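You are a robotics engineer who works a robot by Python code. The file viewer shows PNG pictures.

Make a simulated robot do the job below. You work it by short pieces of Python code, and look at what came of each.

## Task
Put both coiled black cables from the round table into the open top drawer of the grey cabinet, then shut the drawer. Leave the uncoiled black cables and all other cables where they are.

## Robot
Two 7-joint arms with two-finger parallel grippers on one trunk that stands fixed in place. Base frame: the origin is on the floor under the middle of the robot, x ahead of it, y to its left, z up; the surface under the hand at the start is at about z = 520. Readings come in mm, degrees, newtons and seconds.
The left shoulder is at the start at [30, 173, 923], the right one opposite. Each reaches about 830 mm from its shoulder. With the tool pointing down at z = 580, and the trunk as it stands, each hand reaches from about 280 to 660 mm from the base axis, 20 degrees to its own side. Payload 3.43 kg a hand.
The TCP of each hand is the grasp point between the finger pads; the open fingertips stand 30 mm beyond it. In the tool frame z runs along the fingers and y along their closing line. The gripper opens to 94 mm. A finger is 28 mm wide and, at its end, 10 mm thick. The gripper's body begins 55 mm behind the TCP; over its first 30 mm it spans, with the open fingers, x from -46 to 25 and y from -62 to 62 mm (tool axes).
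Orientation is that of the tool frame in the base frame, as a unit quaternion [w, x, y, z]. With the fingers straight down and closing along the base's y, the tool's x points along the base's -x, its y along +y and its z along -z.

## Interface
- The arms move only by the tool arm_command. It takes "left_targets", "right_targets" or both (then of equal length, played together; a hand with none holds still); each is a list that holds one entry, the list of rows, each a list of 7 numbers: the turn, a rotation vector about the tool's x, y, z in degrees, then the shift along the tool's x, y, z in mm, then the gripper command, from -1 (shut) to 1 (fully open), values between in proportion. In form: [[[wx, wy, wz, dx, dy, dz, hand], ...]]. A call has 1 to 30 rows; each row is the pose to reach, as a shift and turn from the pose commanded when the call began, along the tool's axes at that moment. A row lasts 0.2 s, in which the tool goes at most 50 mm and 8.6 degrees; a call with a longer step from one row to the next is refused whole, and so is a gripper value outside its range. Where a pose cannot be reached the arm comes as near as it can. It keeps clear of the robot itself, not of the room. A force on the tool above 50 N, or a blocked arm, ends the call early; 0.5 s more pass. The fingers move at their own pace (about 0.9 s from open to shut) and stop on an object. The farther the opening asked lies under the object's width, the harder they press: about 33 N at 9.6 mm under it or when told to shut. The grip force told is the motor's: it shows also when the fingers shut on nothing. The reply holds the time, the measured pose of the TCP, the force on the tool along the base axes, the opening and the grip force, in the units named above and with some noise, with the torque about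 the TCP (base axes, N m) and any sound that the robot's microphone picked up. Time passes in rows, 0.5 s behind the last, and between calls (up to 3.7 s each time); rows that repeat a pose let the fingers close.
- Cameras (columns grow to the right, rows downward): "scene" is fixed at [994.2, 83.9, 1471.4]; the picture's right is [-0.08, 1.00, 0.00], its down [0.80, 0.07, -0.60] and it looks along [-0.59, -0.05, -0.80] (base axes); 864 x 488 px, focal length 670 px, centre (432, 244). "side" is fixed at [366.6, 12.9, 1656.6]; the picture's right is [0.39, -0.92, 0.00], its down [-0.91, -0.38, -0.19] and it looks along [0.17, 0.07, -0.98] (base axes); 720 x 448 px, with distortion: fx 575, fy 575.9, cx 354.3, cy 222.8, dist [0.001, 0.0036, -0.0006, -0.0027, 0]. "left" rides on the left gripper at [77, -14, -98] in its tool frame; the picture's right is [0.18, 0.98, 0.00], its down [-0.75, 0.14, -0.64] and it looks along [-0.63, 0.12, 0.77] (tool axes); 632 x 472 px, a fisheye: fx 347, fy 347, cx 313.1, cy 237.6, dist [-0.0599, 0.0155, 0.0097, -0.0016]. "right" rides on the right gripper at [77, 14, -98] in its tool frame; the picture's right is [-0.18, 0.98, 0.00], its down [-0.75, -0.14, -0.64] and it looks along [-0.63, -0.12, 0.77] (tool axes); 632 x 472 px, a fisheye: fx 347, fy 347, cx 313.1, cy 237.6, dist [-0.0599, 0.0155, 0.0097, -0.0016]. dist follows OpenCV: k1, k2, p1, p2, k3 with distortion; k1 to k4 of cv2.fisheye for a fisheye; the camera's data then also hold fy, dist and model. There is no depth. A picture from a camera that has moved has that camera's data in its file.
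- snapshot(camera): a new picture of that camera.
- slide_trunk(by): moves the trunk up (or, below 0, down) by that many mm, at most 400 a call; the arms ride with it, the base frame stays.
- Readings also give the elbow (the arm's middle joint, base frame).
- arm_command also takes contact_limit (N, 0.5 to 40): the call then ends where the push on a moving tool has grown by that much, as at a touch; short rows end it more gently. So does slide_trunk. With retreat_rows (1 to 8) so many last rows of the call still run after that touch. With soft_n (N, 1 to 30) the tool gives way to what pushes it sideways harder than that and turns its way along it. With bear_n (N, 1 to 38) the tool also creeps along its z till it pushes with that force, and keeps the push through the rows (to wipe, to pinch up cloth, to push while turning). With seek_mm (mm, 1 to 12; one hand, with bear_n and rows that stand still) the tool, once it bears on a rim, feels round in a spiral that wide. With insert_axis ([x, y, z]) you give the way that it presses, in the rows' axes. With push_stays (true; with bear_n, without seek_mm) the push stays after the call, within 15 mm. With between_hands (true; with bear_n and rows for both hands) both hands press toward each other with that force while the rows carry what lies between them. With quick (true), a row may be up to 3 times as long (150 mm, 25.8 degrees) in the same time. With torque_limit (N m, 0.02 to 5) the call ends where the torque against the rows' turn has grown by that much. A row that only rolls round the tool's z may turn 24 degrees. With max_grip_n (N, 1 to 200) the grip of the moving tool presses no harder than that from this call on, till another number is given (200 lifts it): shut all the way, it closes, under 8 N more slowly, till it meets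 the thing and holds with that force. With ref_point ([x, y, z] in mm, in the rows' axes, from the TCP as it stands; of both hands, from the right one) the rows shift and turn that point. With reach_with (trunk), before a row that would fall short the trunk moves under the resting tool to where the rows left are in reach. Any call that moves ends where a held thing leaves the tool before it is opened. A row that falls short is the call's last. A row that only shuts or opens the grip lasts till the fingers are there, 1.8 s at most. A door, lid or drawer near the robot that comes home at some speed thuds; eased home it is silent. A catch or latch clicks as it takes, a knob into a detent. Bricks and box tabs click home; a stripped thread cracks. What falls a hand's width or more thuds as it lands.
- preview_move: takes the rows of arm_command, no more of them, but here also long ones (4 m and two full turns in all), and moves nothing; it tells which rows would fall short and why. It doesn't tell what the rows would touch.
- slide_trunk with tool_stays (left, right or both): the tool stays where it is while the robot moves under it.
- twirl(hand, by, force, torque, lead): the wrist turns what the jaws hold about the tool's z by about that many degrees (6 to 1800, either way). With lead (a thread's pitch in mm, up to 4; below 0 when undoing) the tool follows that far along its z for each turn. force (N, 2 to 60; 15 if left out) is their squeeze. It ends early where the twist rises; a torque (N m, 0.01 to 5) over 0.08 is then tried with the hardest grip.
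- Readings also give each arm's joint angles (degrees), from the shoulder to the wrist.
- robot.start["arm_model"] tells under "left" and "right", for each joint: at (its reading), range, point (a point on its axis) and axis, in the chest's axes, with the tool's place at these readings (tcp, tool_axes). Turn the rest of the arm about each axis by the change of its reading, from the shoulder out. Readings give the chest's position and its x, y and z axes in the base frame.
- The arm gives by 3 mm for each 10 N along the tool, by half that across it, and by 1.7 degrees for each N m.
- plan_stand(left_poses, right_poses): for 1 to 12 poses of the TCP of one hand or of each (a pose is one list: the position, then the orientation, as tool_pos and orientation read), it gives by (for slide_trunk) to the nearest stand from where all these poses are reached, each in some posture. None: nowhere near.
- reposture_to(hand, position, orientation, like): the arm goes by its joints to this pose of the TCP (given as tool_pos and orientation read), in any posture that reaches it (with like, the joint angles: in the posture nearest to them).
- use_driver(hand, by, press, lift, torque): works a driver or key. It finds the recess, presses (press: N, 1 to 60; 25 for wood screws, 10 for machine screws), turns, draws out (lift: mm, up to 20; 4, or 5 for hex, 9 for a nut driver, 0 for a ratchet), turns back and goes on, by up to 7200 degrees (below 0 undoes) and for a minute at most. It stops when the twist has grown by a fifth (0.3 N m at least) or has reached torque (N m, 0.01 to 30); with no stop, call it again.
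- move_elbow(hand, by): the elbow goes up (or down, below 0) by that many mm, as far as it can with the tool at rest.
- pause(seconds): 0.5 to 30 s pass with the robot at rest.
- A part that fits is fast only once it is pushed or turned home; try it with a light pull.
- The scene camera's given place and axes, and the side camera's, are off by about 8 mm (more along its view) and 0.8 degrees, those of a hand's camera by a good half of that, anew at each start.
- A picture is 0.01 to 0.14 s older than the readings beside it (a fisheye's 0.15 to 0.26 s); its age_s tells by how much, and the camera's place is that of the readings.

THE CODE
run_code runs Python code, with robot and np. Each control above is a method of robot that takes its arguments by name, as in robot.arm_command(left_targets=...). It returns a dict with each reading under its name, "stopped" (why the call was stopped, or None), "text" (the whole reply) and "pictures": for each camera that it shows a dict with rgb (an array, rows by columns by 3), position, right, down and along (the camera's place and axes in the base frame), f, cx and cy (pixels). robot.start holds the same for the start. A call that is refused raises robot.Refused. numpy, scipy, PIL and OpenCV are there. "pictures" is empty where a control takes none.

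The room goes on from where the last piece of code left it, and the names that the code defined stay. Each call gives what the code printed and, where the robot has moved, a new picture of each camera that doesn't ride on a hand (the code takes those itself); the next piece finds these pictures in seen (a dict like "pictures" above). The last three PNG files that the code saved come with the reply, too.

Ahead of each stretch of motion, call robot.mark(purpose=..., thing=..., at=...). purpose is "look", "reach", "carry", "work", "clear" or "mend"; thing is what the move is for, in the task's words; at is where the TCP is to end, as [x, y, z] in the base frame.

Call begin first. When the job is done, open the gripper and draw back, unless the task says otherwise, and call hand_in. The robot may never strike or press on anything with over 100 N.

Request:
begin()

```text
The code runs in /workdir/runs/start0.
time: 0.0
left_tool_pos: [448.3, 228.2, 969.9]
left_orientation: [0.001, 0.0, 1.0, 0.0]
left_contact_force: [-0.4, 1.0, -1.0]
left_ft_torque: [0.01, 0.0, 0.01]
left_grip_width: 94.0
left_finger_force: 0.0
left_joint angles: [-4.3, 16.1, 0.5, 89.3, -20.6, 77.2, 9.9]
left_elbow: [152.3, 267.7, 1210.1]
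right_tool_pos: [410.1, -122.9, 924.2]
right_orientation: [0.0, 0.0, 1.0, 0.0]
right_contact_force: [-0.4, 0.3, 0.0]
right_ft_torque: [-0.01, -0.01, 0.02]
right_grip_width: 94.0
right_finger_force: 0.0
right_joint angles: [-22.9, 16.8, -6.6, 104.2, -19.0, 66.1, 25.3]
right_elbow: [150.5, -234.3, 1218.8]
trunk travel left (down, up): [-40.0, 370.0]
chest position: [-0.3, -0.1, 923.3]
chest axes: [[1.0, -0.0002, 0.0], [0.0002, 1.0, 0.0], [0.0, 0.0, 1.0]]
at 0 s; pictures: scene, side
```

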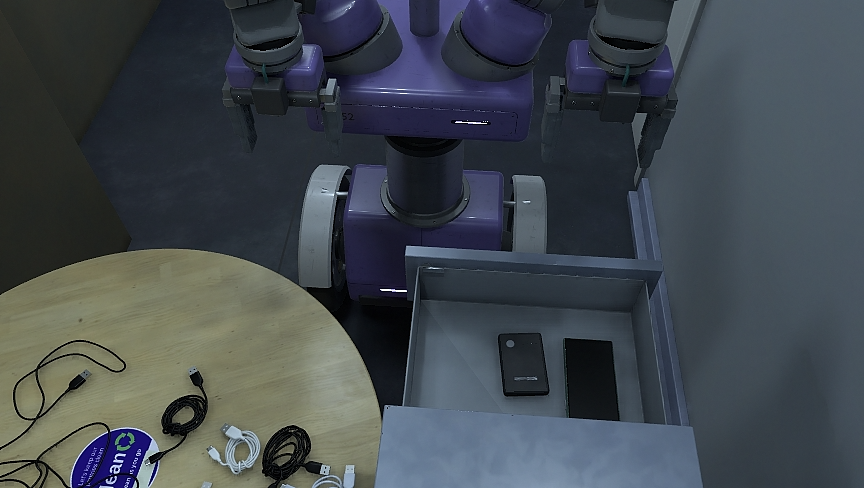

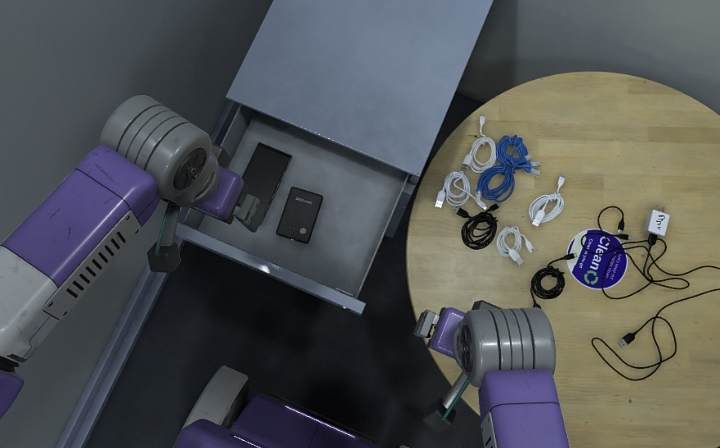

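```python
from PIL import Image
import cv2
print(robot.start.keys())
P=robot.start['pictures']
for k,v in P.items(): print(k,{a:b for a,b in v.items() if a!='rgb'})
def crop(p,box,s,name):
    im=Image.fromarray(p['rgb']).crop(box); im=im.resize((int(im.width*s),int(im.height*s)),Image.BICUBIC); im.save(name)
crop(P['scene'],(0,300,432,488),3,'a.png')
crop(P['side'],(400,80,720,400),4,'b.png')
r=robot.snapshot(camera='right'); print(r['text']); 
R0=r['pictures']['right']; print({a:b for a,b in R0.items() if a!='rgb'})
crop(R0,(0,0,632,472),2,'c.png')
print(robot.start['arm_model'])
```

```text
dict_keys(['stopped', 'text', 'time', 'left_tool_pos', 'left_orientation', 'left_contact_force', 'left_ft_torque', 'left_grip_width', 'left_finger_force', 'left_joint angles', 'left_elbow', 'right_tool_pos', 'right_orientation', 'right_contact_force', 'right_ft_torque', 'right_grip_width', 'right_finger_force', 'right_joint angles', 'right_elbow', 'trunk travel left (down, up)', 'chest position', 'chest axes', 'pictures', 'arm_model'])
scene {'position': array([ 994.2,   83.9, 1471.4]), 'right': array([-0.0826,  0.9966,  0.    ]), 'down': array([ 0.8004,  0.0663, -0.5958]), 'along': array([-0.5938, -0.0492, -0.8031]), 'f': 670.4, 'cx': 432.0, 'cy': 244.0, 'age_s': 0.098}
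right {'position': array([ 336.2, -106.4, 1022.6]), 'right': array([ 1.853e-01,  9.827e-01, -5.000e-04]), 'down': array([ 0.755 , -0.1421,  0.6401]), 'along': array([ 0.629 , -0.119 , -0.7683]), 'f': 347.0, 'cx': 313.1, 'cy': 237.6, 'fy': 347.0, 'dist': array([-0.0599,  0.0155,  0.0097, -0.0016]), 'model': 'fisheye', 'age_s': 0.25}
left {'position': array([ 371.6,  214.2, 1066.9]), 'right': array([-1.838e-01,  9.830e-01, -3.000e-04]), 'down': array([0.7531, 0.141 , 0.6425]), 'along': array([ 0.6317,  0.1179, -0.7662]), 'f': 347.0, 'cx': 313.1, 'cy': 237.6, 'fy': 347.0, 'dist': array([-0.0599,  0.0155,  0.0097, -0.0016]), 'model': 'fisheye', 'age_s': 0.207}
side {'position': array([ 366.6,   12.9, 1656.6]), 'right': array([ 0.3855, -0.9227,  0.    ]), 'down': array([-0.9064, -0.3787, -0.1874]), 'along': array([ 0.1729,  0.0722, -0.9823]), 'f': 575.0, 'cx': 354.3, 'cy': 222.8, 'fy': 575.9, 'dist': array([ 0.001 ,  0.0036, -0.0006, -0.0027,  0.    ]), 'model': 'radial', 'age_s': 0.064}
taken
{'position': array([ 336.2, -106.4, 1022.6]), 'right': array([ 1.853e-01,  9.827e-01, -5.000e-04]), 'down': array([ 0.755 , -0.1421,  0.6401]), 'along': array([ 0.629 , -0.119 , -0.7683]), 'f': 347.0, 'cx': 313.1, 'cy': 237.6, 'fy': 347.0, 'dist': array([-0.0599,  0.0155,  0.0097, -0.0016]), 'model': 'fisheye', 'age_s': 0.25}
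{'left': {'at': [-4.34, 16.07, 0.48, 89.32, -20.65, 77.19, 9.87], 'range': [[-129.0, 129.0], [-84.0, 118.0], [-147.0, 147.0], [2.0, 147.0], [-164.0, 164.0], [-115.0, 115.0], [-172.0, 172.0]], 'point': [[30.0, 119.2, -148.5], [30.0, 173.4, 0.0], [56.7, 203.4, 88.0], [153.0, 267.3, 285.1], [253.9, 262.4, 296.4], [448.3, 228.5, 251.6], [448.3, 228.5, 181.6]], 'axis': [[0.0, 0.3429, 0.9394], [0.0757, 0.9367, -0.3419], [-0.276, -0.3098, -0.9099], [0.0836, 0.9353, -0.3439], [-0.9607, 0.1673, 0.2215], [0.1716, 0.9852, 0.0], [-0.0002, 0.0, 1.0]], 'slides': [False, False, False, False, False, False, False], 'tcp': [448.3, 228.5, 46.6], 'tool_axes': [[-1.0, 0.0001, -0.0002], [0.0001, 1.0, 0.0], [0.0002, 0.0, -1.0]]}, 'right': {'at': [-22.89, 16.84, -6.62, 104.21, -18.96, 66.12, 25.28], 'range': [[-129.0, 129.0], [-84.0, 118.0], [-147.0, 147.0], [2.0, 147.0], [-164.0, 164.0], [-115.0, 115.0], [-172.0, 172.0]], 'point': [[30.0, -119.2, -148.5], [30.0, -173.4, 0.0], [55.8, -194.9, 90.7], [148.7, -232.8, 295.9], [244.7, -200.3, 288.1], [412.1, -121.3, 206.2], [412.1, -121.3, 136.2]], 'axis': [[0.0, 0.3429, -0.9394], [-0.389, 0.8654, 0.3159], [0.267, -0.2223, 0.9377], [-0.2847, 0.9114, 0.2971], [0.827, 0.3903, -0.4047], [-0.4268, 0.9043, 0.0], [0.0, 0.0, -1.0]], 'slides': [False, False, False, False, False, False, False], 'tcp': [412.1, -121.3, 1.2], 'tool_axes': [[-1.0, 0.0003, 0.0], [0.0003, 1.0, 0.0], [0.0, 0.0, -1.0]]}}
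at 0 s; pictures: a.png, b.png, c.png
```

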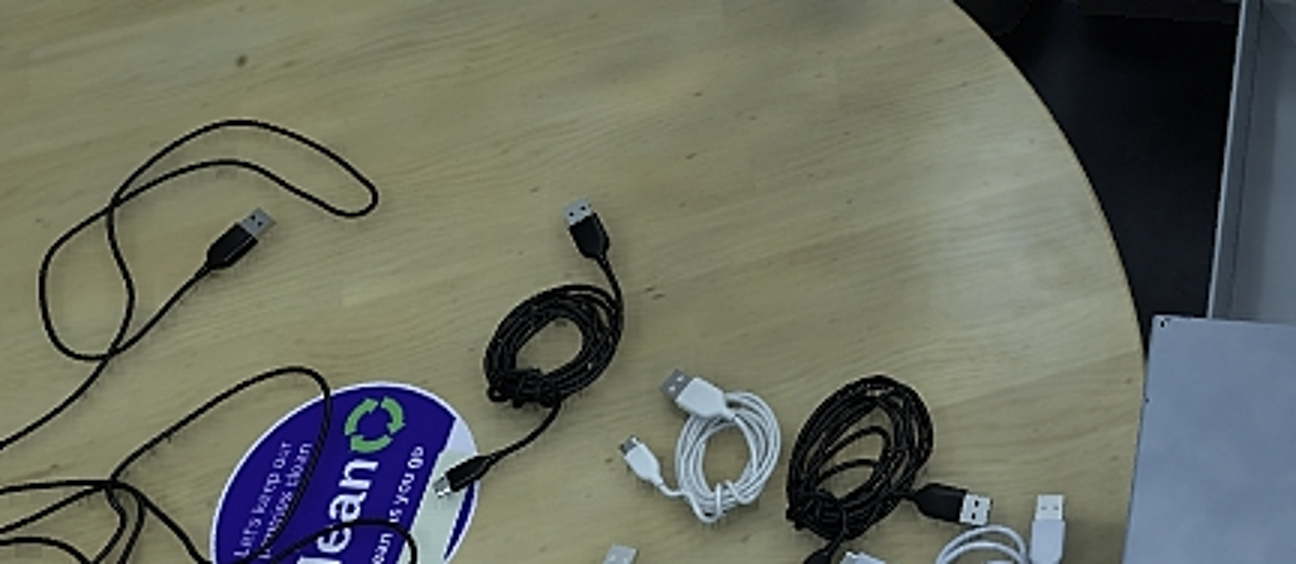

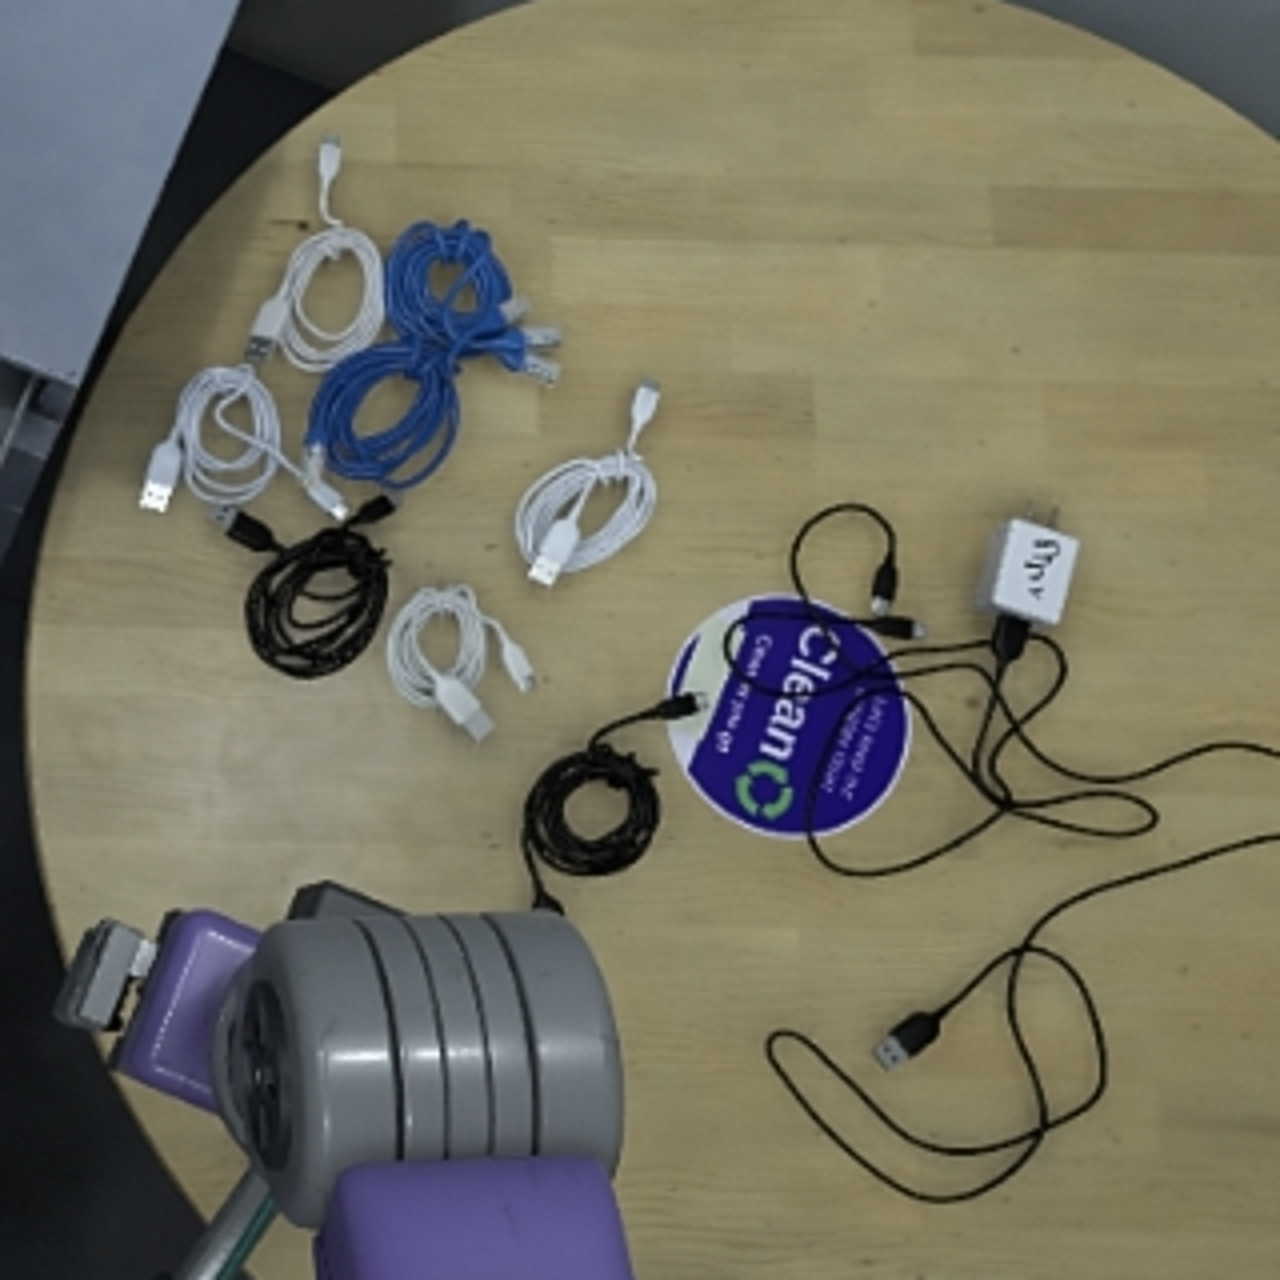

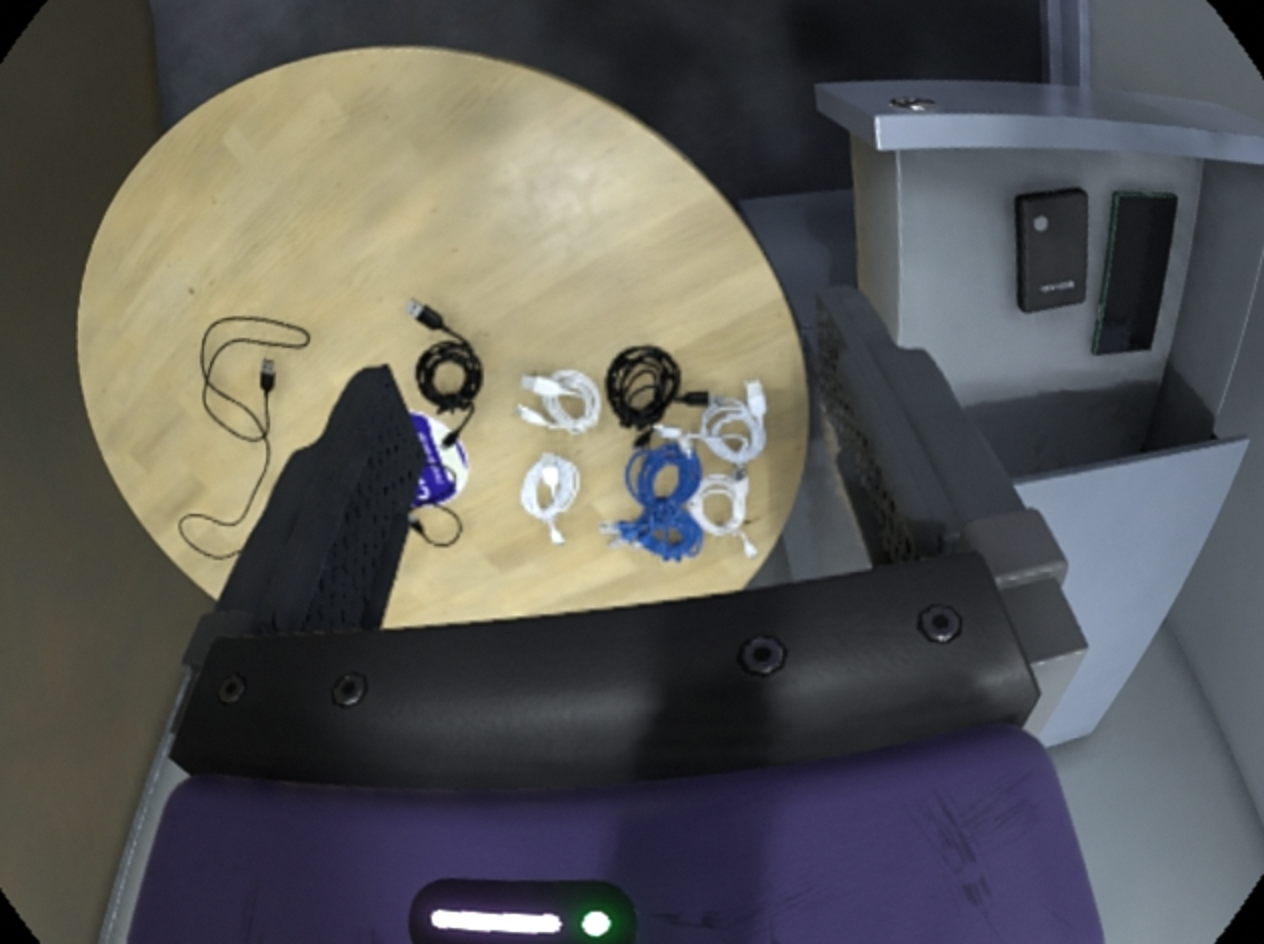

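```python
def ray(p,u,v):
    K=np.array([[p['f'],0,p['cx']],[0,p.get('fy',p['f']),p['cy']],[0,0,1.]])
    pt=np.array([[[u,v]]],float)
    m=p.get('model')
    if m=='fisheye': n=cv2.fisheye.undistortPoints(pt,K,np.array(p['dist'],float))[0,0]
    elif m=='radial': n=cv2.undistortPoints(pt,K,np.array(p['dist'],float))[0,0]
    else: n=np.array([(u-p['cx'])/p['f'],(v-p['cy'])/p['f']])
    d=n[0]*p['right']+n[1]*p['down']+p['along']
    return np.array(p['position'],float),d/np.linalg.norm(d)
def onz(p,u,v,z):
    o,d=ray(p,u,v); return o+d*(z-o[2])/d[2]
def tri(*obs):
    A=np.zeros((3,3));b=np.zeros(3);rs=[ray(*o) for o in obs]
    for o,d in rs:
        M=np.eye(3)-np.outer(d,d);A+=M;b+=M@o
    X=np.linalg.solve(A,b)
    return X.round(1),[round(float(np.linalg.norm(np.cross(X-o,d))),1) for o,d in rs]
def proj(p,X):
    X=np.atleast_2d(np.array(X,float))-p['position']
    c=np.stack([X@p['right'],X@p['down'],X@p['along']],1)
    K=np.array([[p['f'],0,p['cx']],[0,p.get('fy',p['f']),p['cy']],[0,0,1.]])
    m=p.get('model')
    if m=='fisheye': return cv2.fisheye.projectPoints(c[None],np.zeros(3),np.zeros(3),K,np.array(p['dist'],float))[0][0]
    return cv2.projectPoints(c,np.zeros(3),np.zeros(3),K,np.array(p['dist'],float) if m=='radial' else None)[0][:,0]
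crop(P['scene'],(360,200,760,488),3,'a.png')
crop(P['side'],(140,40,460,340),4,'b.png')
crop(P['left'],(0,0,632,472),2,'c.png')
```

```text
at 0 s; pictures: a.png, b.png, c.png
```

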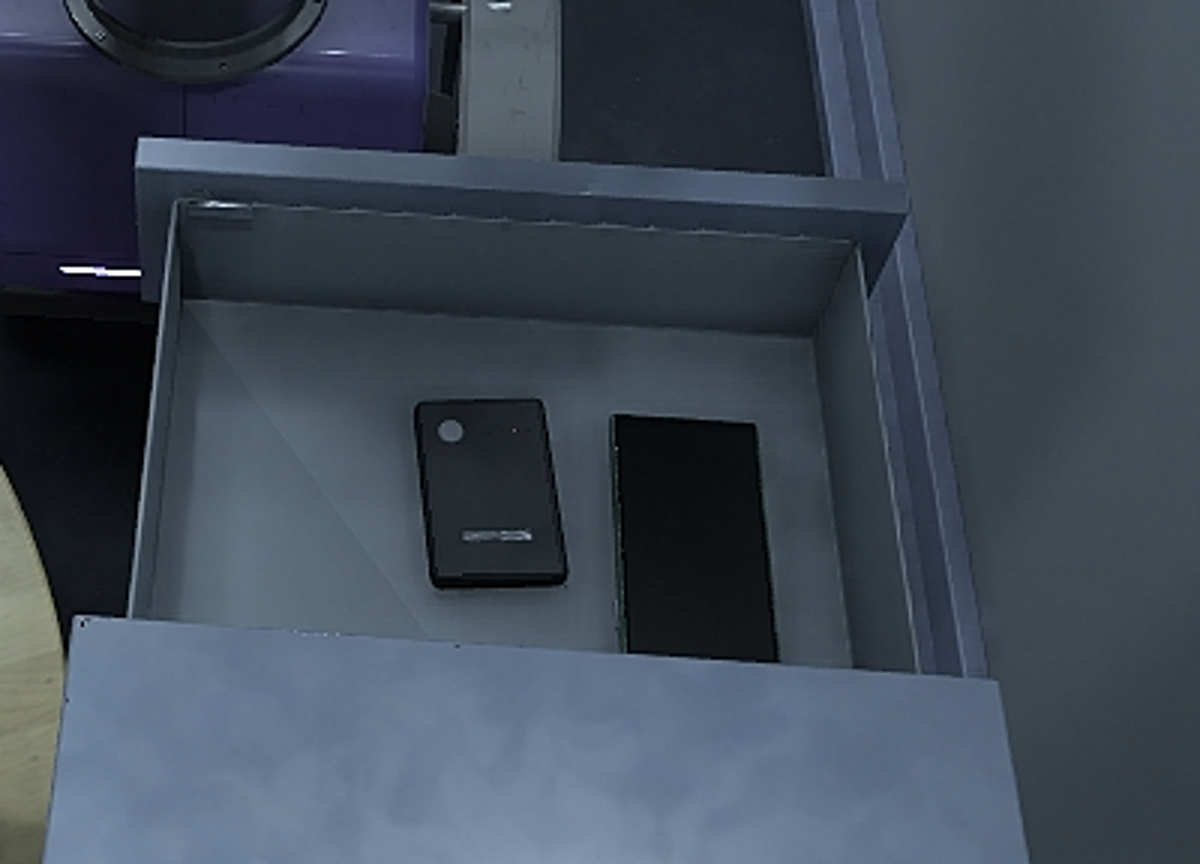

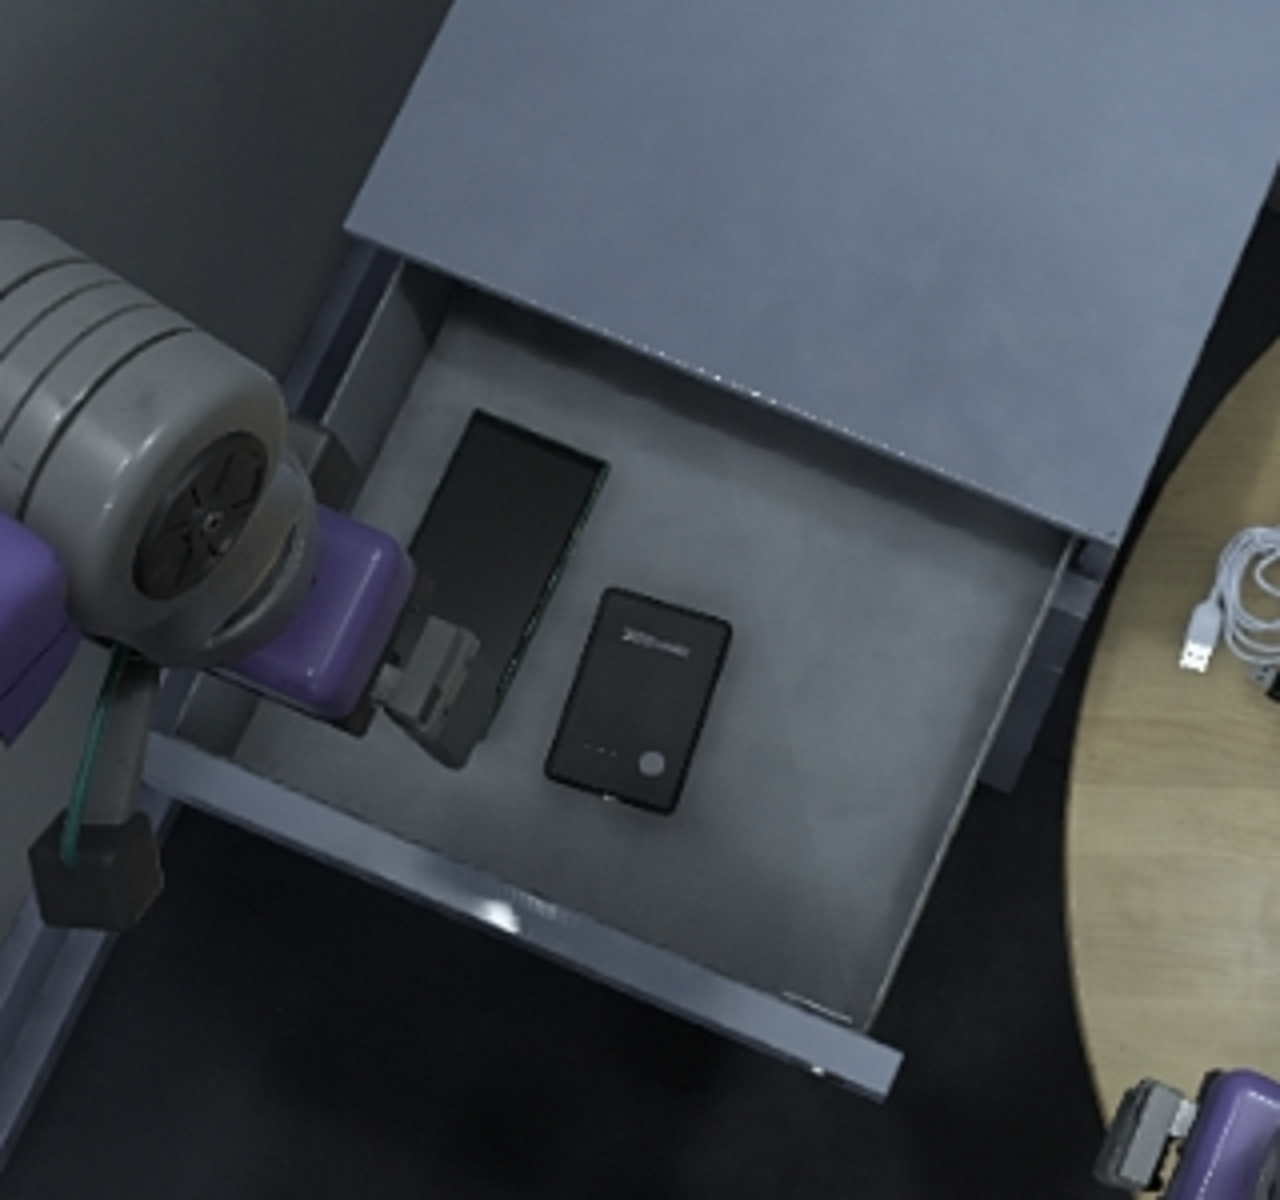

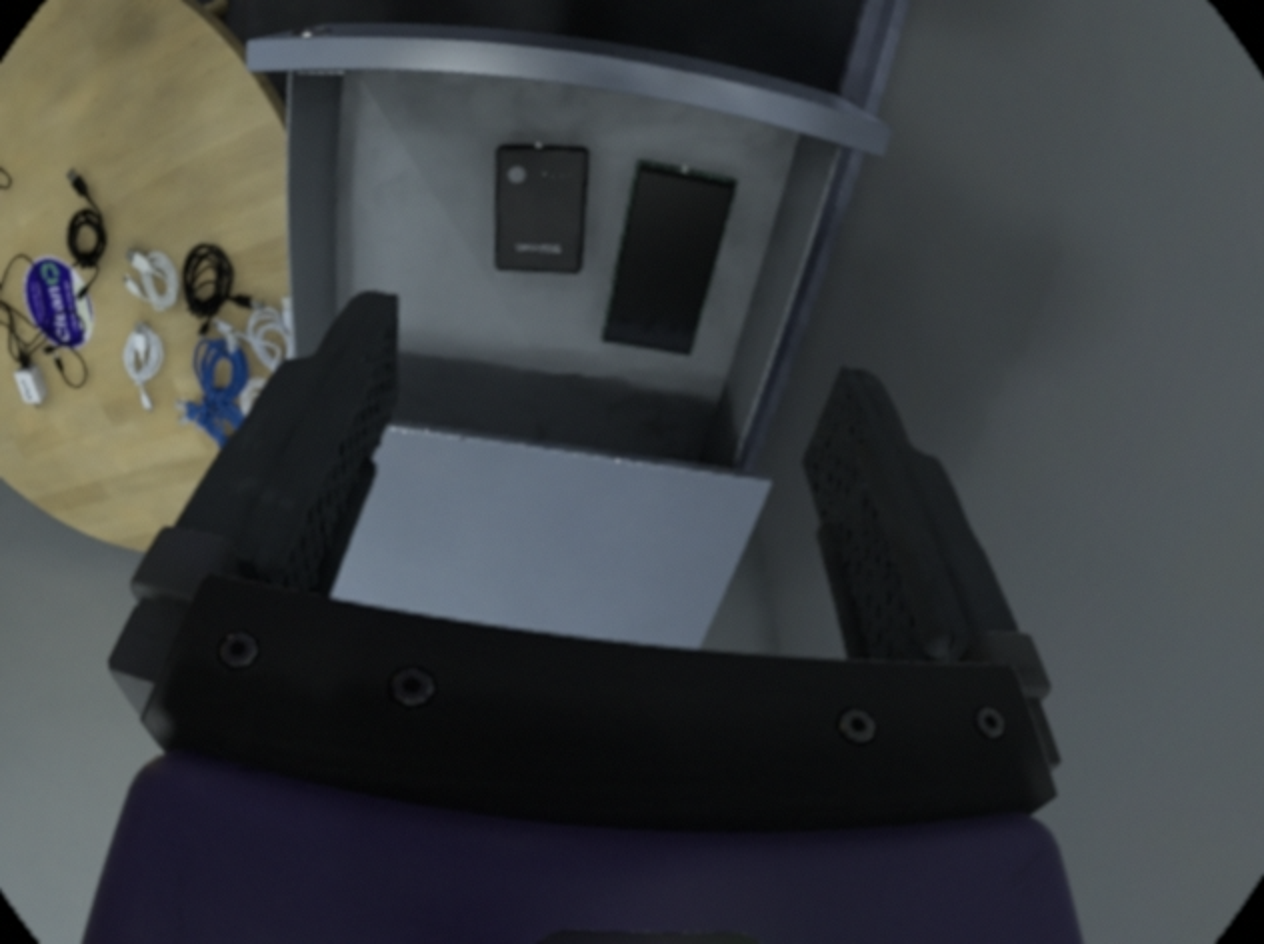

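```python
S=lambda u,v:(P['scene'],360+u/3-.5,200+v/3-.5)
D=lambda u,v:(P['side'],140+u/4-.5,40+v/4-.5)
L=lambda u,v:(P['left'],u/2-.5,v/2-.5)
Rr=lambda u,v:(P['right'],u/2-.5,v/2-.5)
S2=lambda u,v:(P['scene'],u/3-.5,300+v/3-.5)
D2=lambda u,v:(P['side'],400+u/4-.5,80+v/4-.5)
F={
'front R outer':[S(138,138),D(885,1098),L(250,40),Rr(877,118)],
'front R inner':[S(135,167),D(903,1055),L(250,71),Rr(877,149)],
'front L outer':[S(905,183),D(143,778),L(888,128)],
'front L inner':[S(907,213),L(884,155)],
'cab R':[S(74,616),D(1118,543)],
'cab L':[S(998,682),D(346,226),L(771,482),Rr(1247,438)],
'button':[S(450,431),D(651,763),L(516,174),Rr(1041,223)],
'phone far R':[D(609,464),L(603,340),Rr(1093,354)],
'phone far L':[D(476,409),L(691,353),Rr(1151,350)],
'phone near R':[S(611,415),L(638,162),Rr(1114,193)],
'side wall R front':[S(178,201),D(866,1028)],
'A centre':[S2(550,346),D2(594,810),L(87,238),Rr(449,376)],
'A usb tip':[S2(577,203),L(72,172),Rr(411,304)],
'A micro tip':[S2(437,490),D2(706,701),Rr(446,445)],
'B usb tip':[S2(990,511),D2(212,513)],
'B centre':[S2(860,458),D2(317,603),L(208,280),Rr(643,386)],
'W usb tip':[S2(668,381),D2(487,733),Rr(523,381)],
'W2 usb tip':[S2(1050,496),D2(152,510),Rr(753,382)],
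'knot':[S2(241,61),Rr(191,291)],
}
for k,o in F.items(): print(k,tri(*o))
```

```text
front R outer (array([405.8,   4.3, 681.6]), [11.4, 12.4, 7.0, 4.0])
front R inner (array([424.4,   4.2, 680.8]), [10.1, 11.8, 6.2, 2.6])
front L outer (array([404.3, 370.5, 671.4]), [0.6, 6.4, 6.2])
front L inner (array([423.3, 373.4, 674.4]), [4.7, 4.7])
cab R (array([662. ,   4.5, 680.1]), [8.0, 8.0])
cab L (array([663.2, 375.9, 692.6]), [5.0, 7.2, 3.1, 0.2])
button (array([507.9, 166. , 589.9]), [9.1, 11.1, 5.9, 3.3])
phone far R (array([632.1, 247.6, 587.4]), [6.7, 4.1, 2.9])
phone far L (array([631.9, 318.4, 588.4]), [6.1, 4.2, 2.5])
phone near R (array([488.8, 243.9, 578.8]), [5.0, 1.3, 4.9])
side wall R front (array([426. ,  25.5, 645.9]), [8.5, 8.5])
A centre (array([ 618.4, -323.2,  496.8]), [9.9, 15.3, 8.4, 2.2])
A usb tip (array([ 543.6, -340. ,  494.2]), [3.8, 6.2, 3.3])
A micro tip (array([ 696.5, -356.9,  486.1]), [8.4, 12.5, 4.9])
B usb tip (array([684.8, -85.9, 477.7]), [7.6, 7.6])
B centre (array([ 663.5, -154.5,  497.1]), [8.6, 13.7, 7.9, 1.9])
W usb tip (array([ 635.6, -256.9,  493.8]), [7.8, 12.9, 5.8])
W2 usb tip (array([676.9, -55.6, 492. ]), [8.4, 10.8, 4.4])
knot (array([ 467.9, -564.9,  479. ]), [3.8, 3.8])
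at 0 s; pictures: none, as the robot has not moved
```

```python
from scipy.optimize import least_squares
from scipy.spatial.transform import Rotation as Rot, Slerp
for k in P: P[k]['name']=k
cams=['scene','side','left','right']
def corr(p,e):
    q=dict(p); M=np.stack([p['right'],p['down'],p['along']],1)
    M2=M@Rot.from_rotvec(np.radians(e[3:])).as_matrix()
    q['position']=p['position']+M@e[:3]; q['right'],q['down'],q['along']=M2.T
    return q
def bundle(F,zpri={},same=[],verbose=True):
    keys=list(F); X0=np.array([tri(*F[k])[0] for k in keys])
    obs=[]
    for i,k in enumerate(keys):
        for p,u,v in F[k]:
            o,d=ray(p,u,v); M=np.stack([p['right'],p['down'],p['along']],1)
            obs.append((i,cams.index(p['name']),o,M,np.linalg.solve(M,d),p['f']))
    def res(x):
        E=x[:24].reshape(4,6); X=x[24:].reshape(-1,3); r=[]
        Rm=[Rot.from_rotvec(np.radians(e[3:])).as_matrix() for e in E]
        for i,c,o,M,dc,f in obs:
            v=X[i]-o-M@E[c,:3]; v/=np.linalg.norm(v)
            r+=list(np.cross(v,M@Rm[c]@dc)*f/0.7)
        for c in range(4):
            s=1 if c<2 else .55
            r+=list(E[c,:3]/(np.array([5,5,8])*s))+list(E[c,3:]/(0.5*s))
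        for k,(z,s) in zpri.items(): r.append((X[keys.index(k),2]-z)/s)
        for grp,s in same:
            zz=np.array([X[keys.index(k),2] for k in grp]); r+=list((zz-zz.mean())/s)
        return np.array(r)
    s=least_squares(res,np.r_[np.zeros(24),X0.ravel()],loss='soft_l1',x_scale='jac')
    E=s.x[:24].reshape(4,6); X=dict(zip(keys,s.x[24:].reshape(-1,3)))
    if verbose:
        print(E.round(2),s.cost)
        for k in keys: print(k,X[k].round(1),tri(*[(corr(p,E[cams.index(p['name'])]),u,v) for p,u,v in F[k]])[1])
    return dict(zip(cams,E)),X
same=[(['front R outer','front R inner','front L outer','front L inner'],1),(['cab R','cab L'],1),(['A usb tip','A micro tip','B usb tip','knot'],4),(['phone far R','phone far L','phone near R'],1)]
E,X=bundle(F,same=same)
```

```text
[[ 4.68  0.86  6.59  0.99  0.19  0.44]
 [ 5.06 -2.35 -0.59 -0.12  0.23 -0.35]
 [ 0.49  0.04  0.52 -0.11 -0.02  0.03]
 [-0.96 -0.14 -2.56 -0.15  0.27  0.23]] 34.8429847877641
front R outer [404.2   5.2 694.4] [1.1, 1.4, 0.5, 1.3]
front R inner [422.2   5.1 693.8] [0.4, 0.5, 0.7, 0.4]
front L outer [404.9 368.4 693.9] [8.1, 14.2, 6.2]
front L inner [421.7 370.1 693.9] [1.0, 1.0]
cab R [656.8   4.2 705.8] [0.4, 0.4]
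cab L [657.4 369.7 705.4] [0.9, 0.5, 0.6, 1.2]
button [504.  163.4 606.1] [0.6, 1.2, 1.0, 0.5]
phone far R [630.4 243.8 595.4] [0.4, 0.3, 0.3]
phone far L [630.2 313.9 595.7] [1.0, 1.8, 0.9]
phone near R [484.1 242.9 595.4] [0.5, 0.7, 0.7]
side wall R front [427.1  25.  675.2] [0.6, 0.6]
A centre [ 611.2 -315.1  516. ] [0.5, 1.1, 0.1, 0.6]
A usb tip [ 534.4 -324.1  518. ] [0.6, 1.0, 0.5]
A micro tip [ 685.5 -347.7  514. ] [1.1, 1.1, 2.1]
B usb tip [677.1 -83.2 517.1] [0.7, 0.7]
B centre [ 655.6 -150.2  515.9] [0.6, 0.4, 0.4, 0.5]
W usb tip [ 626.5 -250.3  521.4] [0.3, 0.7, 0.5]
W2 usb tip [667.6 -55.4 517.2] [0.3, 0.5, 0.3]
knot [ 459.7 -537.   513.5] [0.9, 0.9]
at 0 s; pictures: none, as the robot has not moved
```

```python
F['front L outer']=[S(905,183),L(888,128)]
E,X=bundle(F,same=same,zpri={'knot':(518,5)})
from PIL import ImageDraw
def C(p): return corr(p,E[p['name']])
def topdown(p,z,xr,yr,s=3,name=None,grid=50,gain=1.0,gamma=1.0):
    # picture: up = +x, left = +y
    xs=np.arange(xr[1],xr[0],-1/s); ys=np.arange(yr[1],yr[0],-1/s)
    G=np.stack(np.meshgrid(xs,ys,indexing='ij'),-1).reshape(-1,2)
    uv=proj(C(p),np.c_[G,np.full(len(G),z)]).reshape(len(xs),len(ys),2).astype(np.float32)
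    im=cv2.remap(p['rgb'],uv[...,0],uv[...,1],cv2.INTER_CUBIC)
    im=(255*np.clip(gain*(im/255.)**gamma,0,1)).astype(np.uint8)
    im=Image.fromarray(im); d=ImageDraw.Draw(im)
    for x in range(int(np.ceil(xr[0]/grid))*grid,int(xr[1]),grid):
        d.line([(0,(xr[1]-x)*s),(im.width,(xr[1]-x)*s)],fill=(255,0,0),width=1); d.text((2,(xr[1]-x)*s),str(x),fill=(255,0,0))
    for y in range(int(np.ceil(yr[0]/grid))*grid,int(yr[1]),grid):
        d.line([((yr[1]-y)*s,0),((yr[1]-y)*s,im.height)],fill=(255,0,0),width=1); d.text(((yr[1]-y)*s+2,2),str(y),fill=(255,0,0))
    if name: im.save(name)
    return im
topdown(P['right'],524,(500,780),(-400,-30),3,'a.png')
topdown(P['scene'],524,(500,780),(-400,-30),3,'b.png',gamma=.7)
topdown(P['side'],524,(500,780),(-400,-30),3,'c.png',gamma=.7)
for uv in [(184,300),(815,337)]:
    o=S(*uv); 
    for z in (585,590,595): print(onz(C(o[0]),o[1],o[2],z).round(1))
```

```text
[[ 4.16  0.71  7.53  1.05  0.21  0.47]
 [ 4.52 -0.93  1.15 -0.09  0.28 -0.42]
 [ 0.46  0.56  0.08 -0.05 -0.07  0.01]
 [-0.8   0.07 -3.16 -0.17  0.27  0.19]] 18.27279096972594
front R outer [403.9   4.9 695.8] [0.9, 1.4, 0.4, 1.3]
front R inner [421.8   4.8 695.2] [0.4, 0.5, 0.9, 0.3]
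front L outer [404.9 368.2 695.4] [0.9, 0.9]
front L inner [421.5 369.3 695.3] [1.0, 1.0]
cab R [655.8   3.9 706.7] [0.5, 0.5]
cab L [656.4 368.8 706.2] [0.8, 0.3, 0.9, 1.0]
button [503.4 162.8 607.5] [0.5, 0.9, 0.8, 0.4]
phone far R [629.3 243.  596.9] [0.3, 0.0, 0.3]
phone far L [629.  312.8 597.2] [0.8, 1.6, 0.9]
phone near R [483.5 242.3 596.8] [0.6, 0.8, 0.8]
side wall R front [426.6  24.7 676.5] [0.7, 0.7]
A centre [ 610.3 -314.5  518.4] [0.5, 1.3, 0.4, 0.6]
A usb tip [ 533.7 -323.4  520.4] [0.5, 0.9, 0.4]
A micro tip [ 684.5 -346.8  516.5] [1.2, 1.0, 2.1]
B usb tip [676.1 -83.2 519.2] [0.6, 0.6]
B centre [ 654.7 -150.   518. ] [0.6, 0.4, 0.4, 0.5]
W usb tip [ 625.7 -249.8  523.7] [0.3, 0.5, 0.4]
W2 usb tip [666.6 -55.5 519.2] [0.3, 0.5, 0.4]
knot [ 459.3 -535.3  516.6] [0.9, 0.9]
[423.9  26.6 585. ]
[427.1  26.9 590. ]
[430.3  27.3 595. ]
[422.8 350.7 585. ]
[426.1 349.2 590. ]
[429.3 347.7 595. ]
at 0 s; pictures: a.png, b.png, c.png
```

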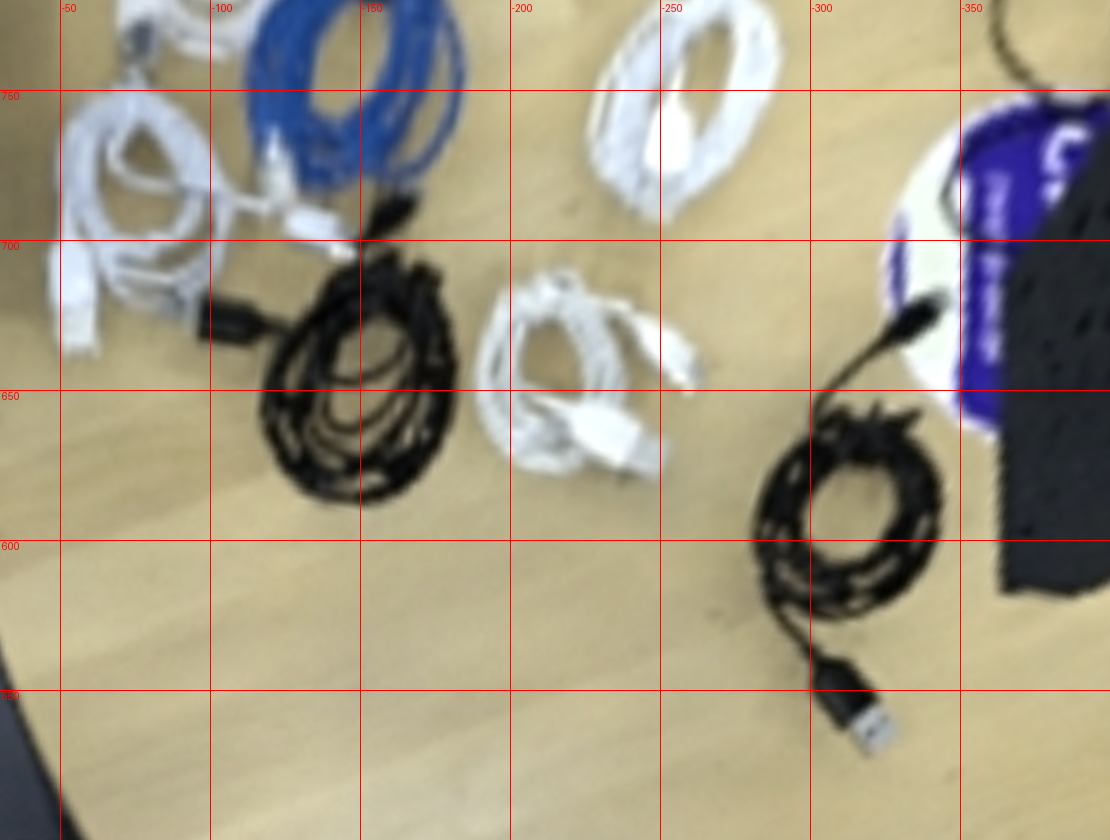

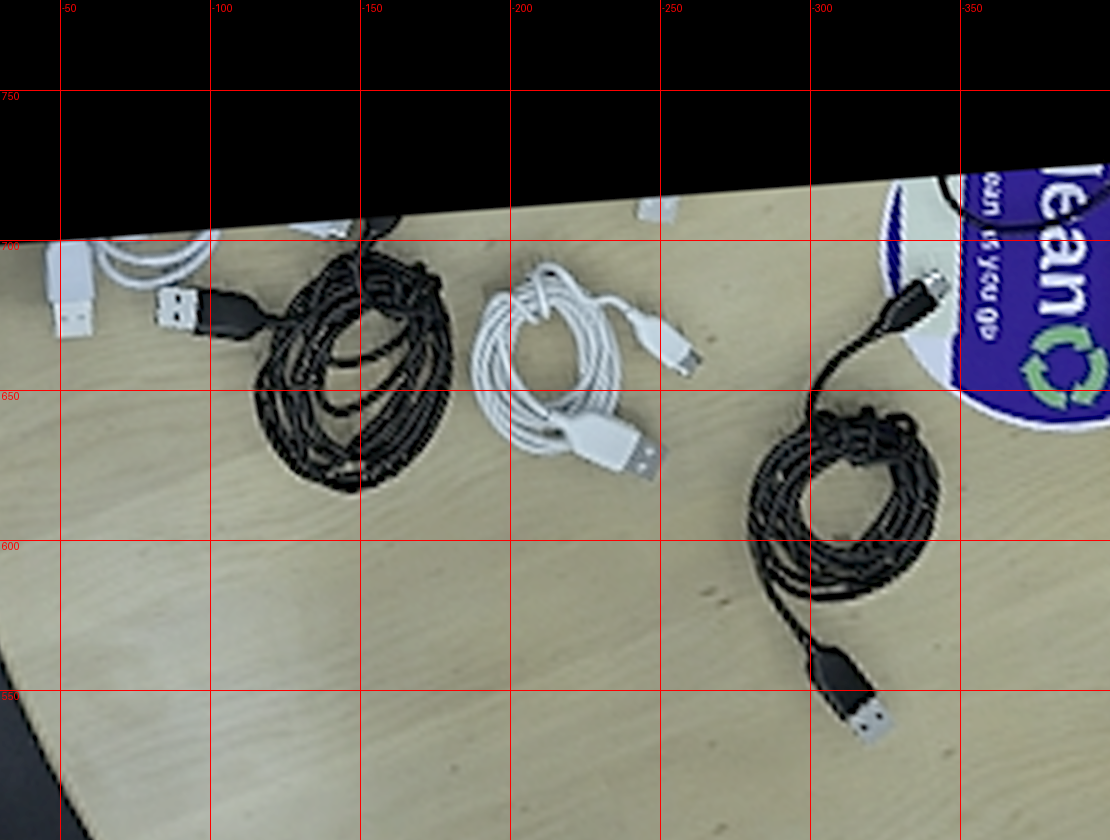

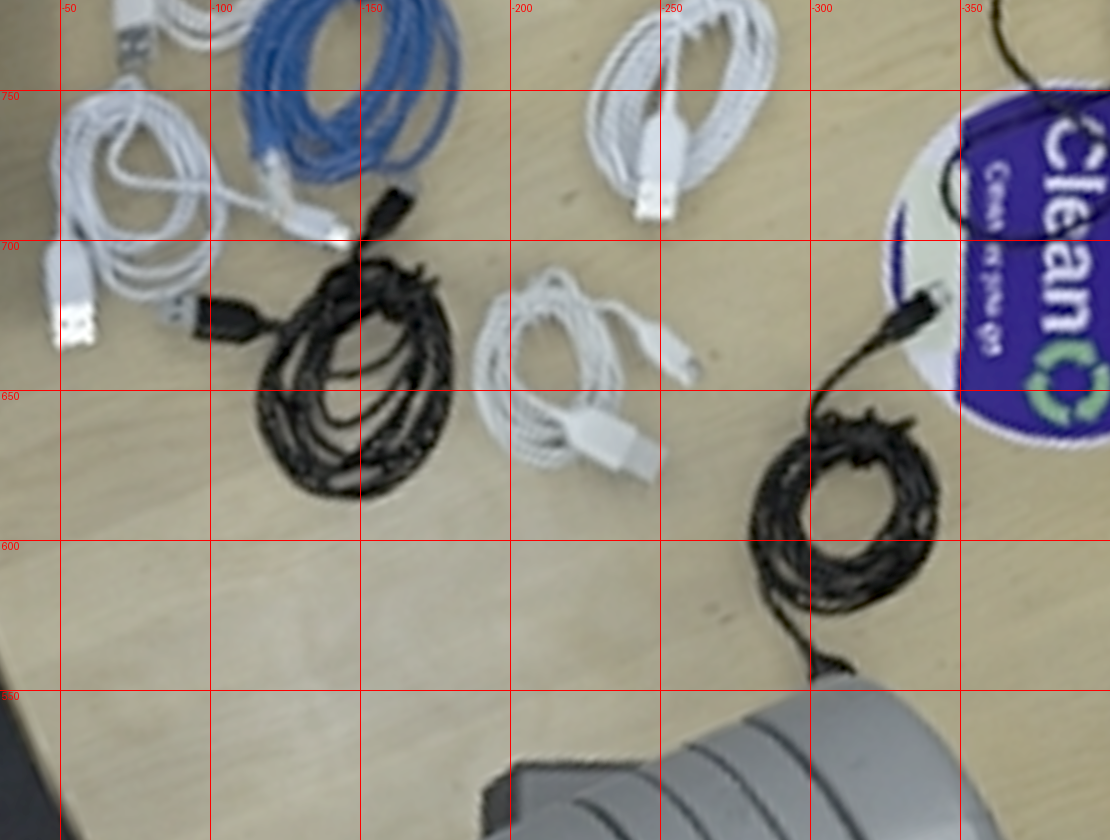

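```python
def Q2R(q): return Rot.from_quat([q[1],q[2],q[3],q[0]])
def R2Q(R): x,y,z,w=R.as_quat(); return [w,x,y,z]
Rdown=Q2R([0,0,1,0])
def ori(yaw=0,tilt=0,roll=0): return Rot.from_euler('z',yaw,degrees=True)*Rot.from_euler('y',-tilt,degrees=True)*Rot.from_euler('x',roll,degrees=True)*Rdown
print(ori(0,10).as_matrix().round(2))
st=robot.start
cmd={h:[np.array(st[h+'_tool_pos'],float),Q2R(st[h+'_orientation']),1.0] for h in('left','right')}
def row(h,p,R,g):
    p0,R0,_=cmd[h]
    return [float(a) for a in list(np.degrees((R0.inv()*R).as_rotvec()))+list(R0.inv().apply(np.array(p,float)-p0))+[g]]
# finger inner faces
ims=[]
for yy in(-47,47):
    xs=np.arange(-30,30,1/8); zs=np.arange(-40,45,1/8)
    G=np.stack(np.meshgrid(zs,xs,indexing='ij'),-1).reshape(-1,2)
    W=cmd['right'][1].apply(np.c_[G[:,1],np.full(len(G),yy),G[:,0]])+cmd['right'][0]
    uv=proj(C(P['right']),W).reshape(len(zs),len(xs),2).astype(np.float32)
    im=cv2.remap(P['right']['rgb'],uv[...,0],uv[...,1],cv2.INTER_CUBIC); im=(255*(im/255.)**.5).astype(np.uint8)
    im[::80]=[255,0,0]; im[:,::80]=[255,0,0]; ims.append(im)
Image.fromarray(np.hstack(ims)).save('a.png')
topdown(P['left'],598,(380,720),(-20,390),2.5,'b.png',gamma=.7)
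for nm,p,R in [('A',(609,-312,550),ori(-15,8)),('A0',(609,-312,550),ori(-15,0)),('B',(650,-149,550),ori(0,12)),('B8',(650,-149,550),ori(0,8)),('d',(560,85,622),ori(20,8)),('dh',(560,85,770),ori(20,8)),('d2',(590,90,622),ori(0,12)),('d3',(500,90,770),ori(60,8))]:
    print(nm,robot.preview_move(right_targets=[[row('right',p,R,1)]])['text'])
```

```text
[[-0.98  0.    0.17]
 [ 0.    1.    0.  ]
 [-0.17  0.   -0.98]]
A every row is in reach
A0 every row is in reach
B every row is in reach
B8 every row is in reach
d every row is in reach
dh every row is in reach
d2 every row is in reach
d3 every row is in reach
at 0 s; pictures: scene, side, a.png, b.png
```

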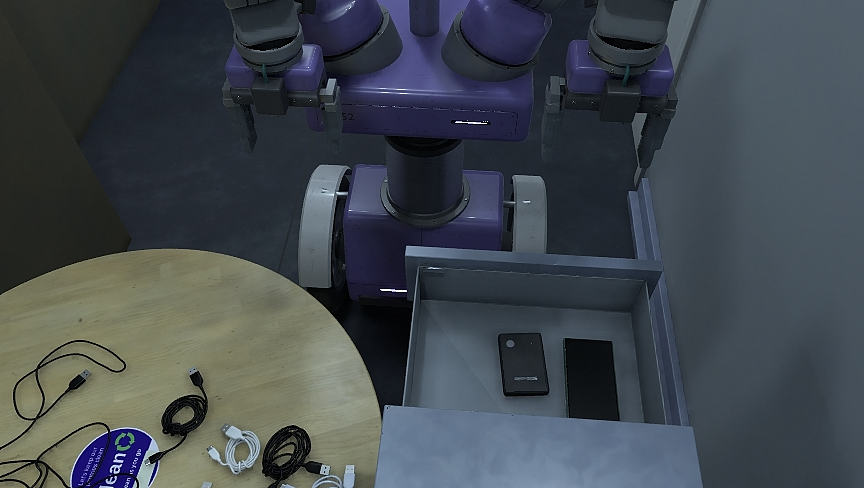

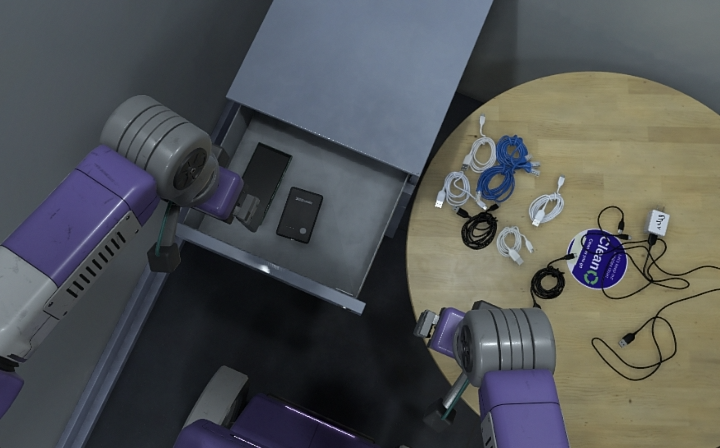

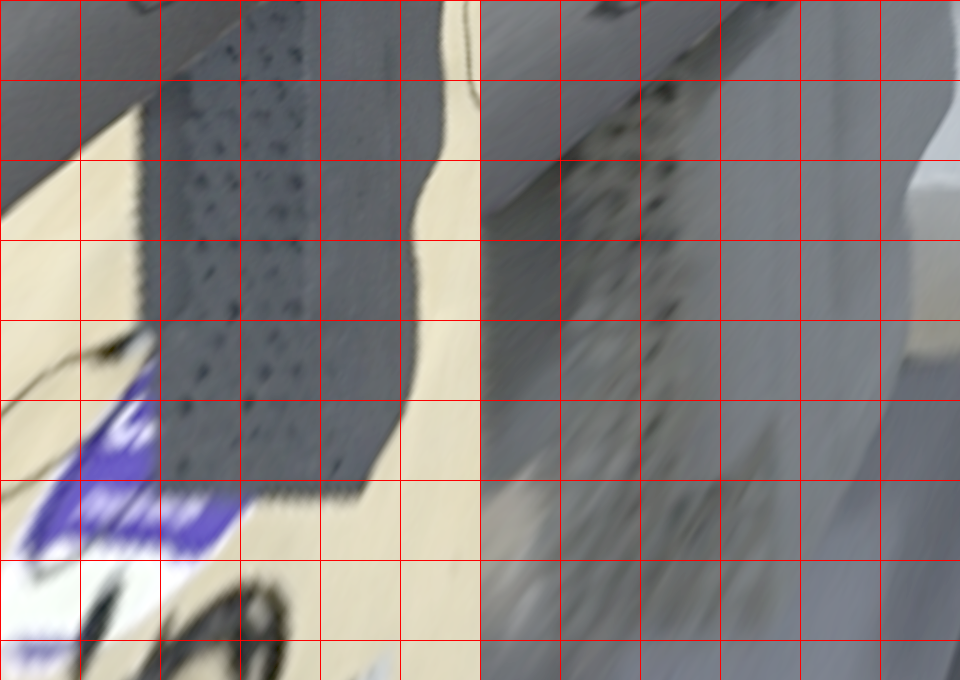

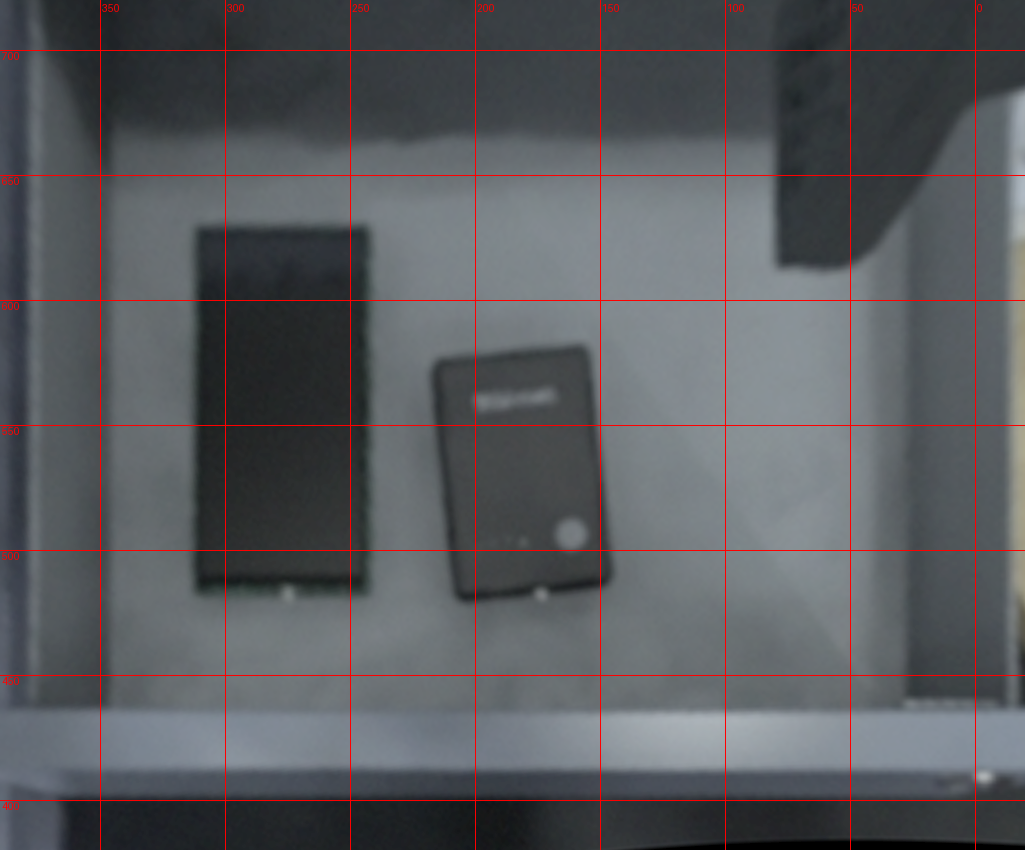

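```python
def cropg(p,box,s,g=.55):
    im=Image.fromarray((255*(p['rgb']/255.)**g).astype(np.uint8)).crop(box); return im.resize((int(im.width*s),int(im.height*s)),Image.BICUBIC)
def hcat(ims,name): Image.fromarray(np.hstack([np.array(i) for i in ims])).save(name)
hcat([cropg(P['right'],(140,130,240,290),6),cropg(P['right'],(380,130,480,290),6)],'a.png')
hcat([cropg(P['left'],(130,130,230,290),6),cropg(P['left'],(380,130,480,290),6)],'b.png')
hcat([cropg(P['scene'],(210,20,360,190),4),cropg(P['scene'],(530,20,690,190),4)],'c.png')
for nm,p,R in [('B0',(650,-149,550),ori(0,0)),('B4',(650,-149,550),ori(0,4)),('d',(590,90,622),ori(0,0)),('dh',(590,90,770),ori(0,0))]:
    print(nm,robot.preview_move(right_targets=[[row('right',p,R,1)]])['text'])
```

```text
B0 right hand would fall short: row 1 (row 1: the arm is stretched; short by 28.0 mm and 0.0 degrees; no clear posture reaches the last pose from here; it does with the tool turned by [0.0, -30.0, 0.0] degrees about the base axes; with reach_with the robot looks for a place from which the rows are in reach)
B4 right hand would fall short: row 1 (row 1: the arm is stretched; short by 10.0 mm and 0.0 degrees; no clear posture reaches the last pose from here; it does with the tool turned by [21.0, -21.0, 1.0] degrees about the base axes; with reach_with the robot looks for a place from which the rows are in reach)
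d right hand would fall short: row 1 (row 1: the arm is stretched; short by 5.0 mm and 0.0 degrees; no clear posture reaches the last pose from here; it does with the tool turned by [21.0, -21.0, 0.0] degrees about the base axes; with reach_with the robot looks for a place from which the rows are in reach)
dh every row is in reach
at 0 s; pictures: scene, side, a.png, b.png, c.png
```

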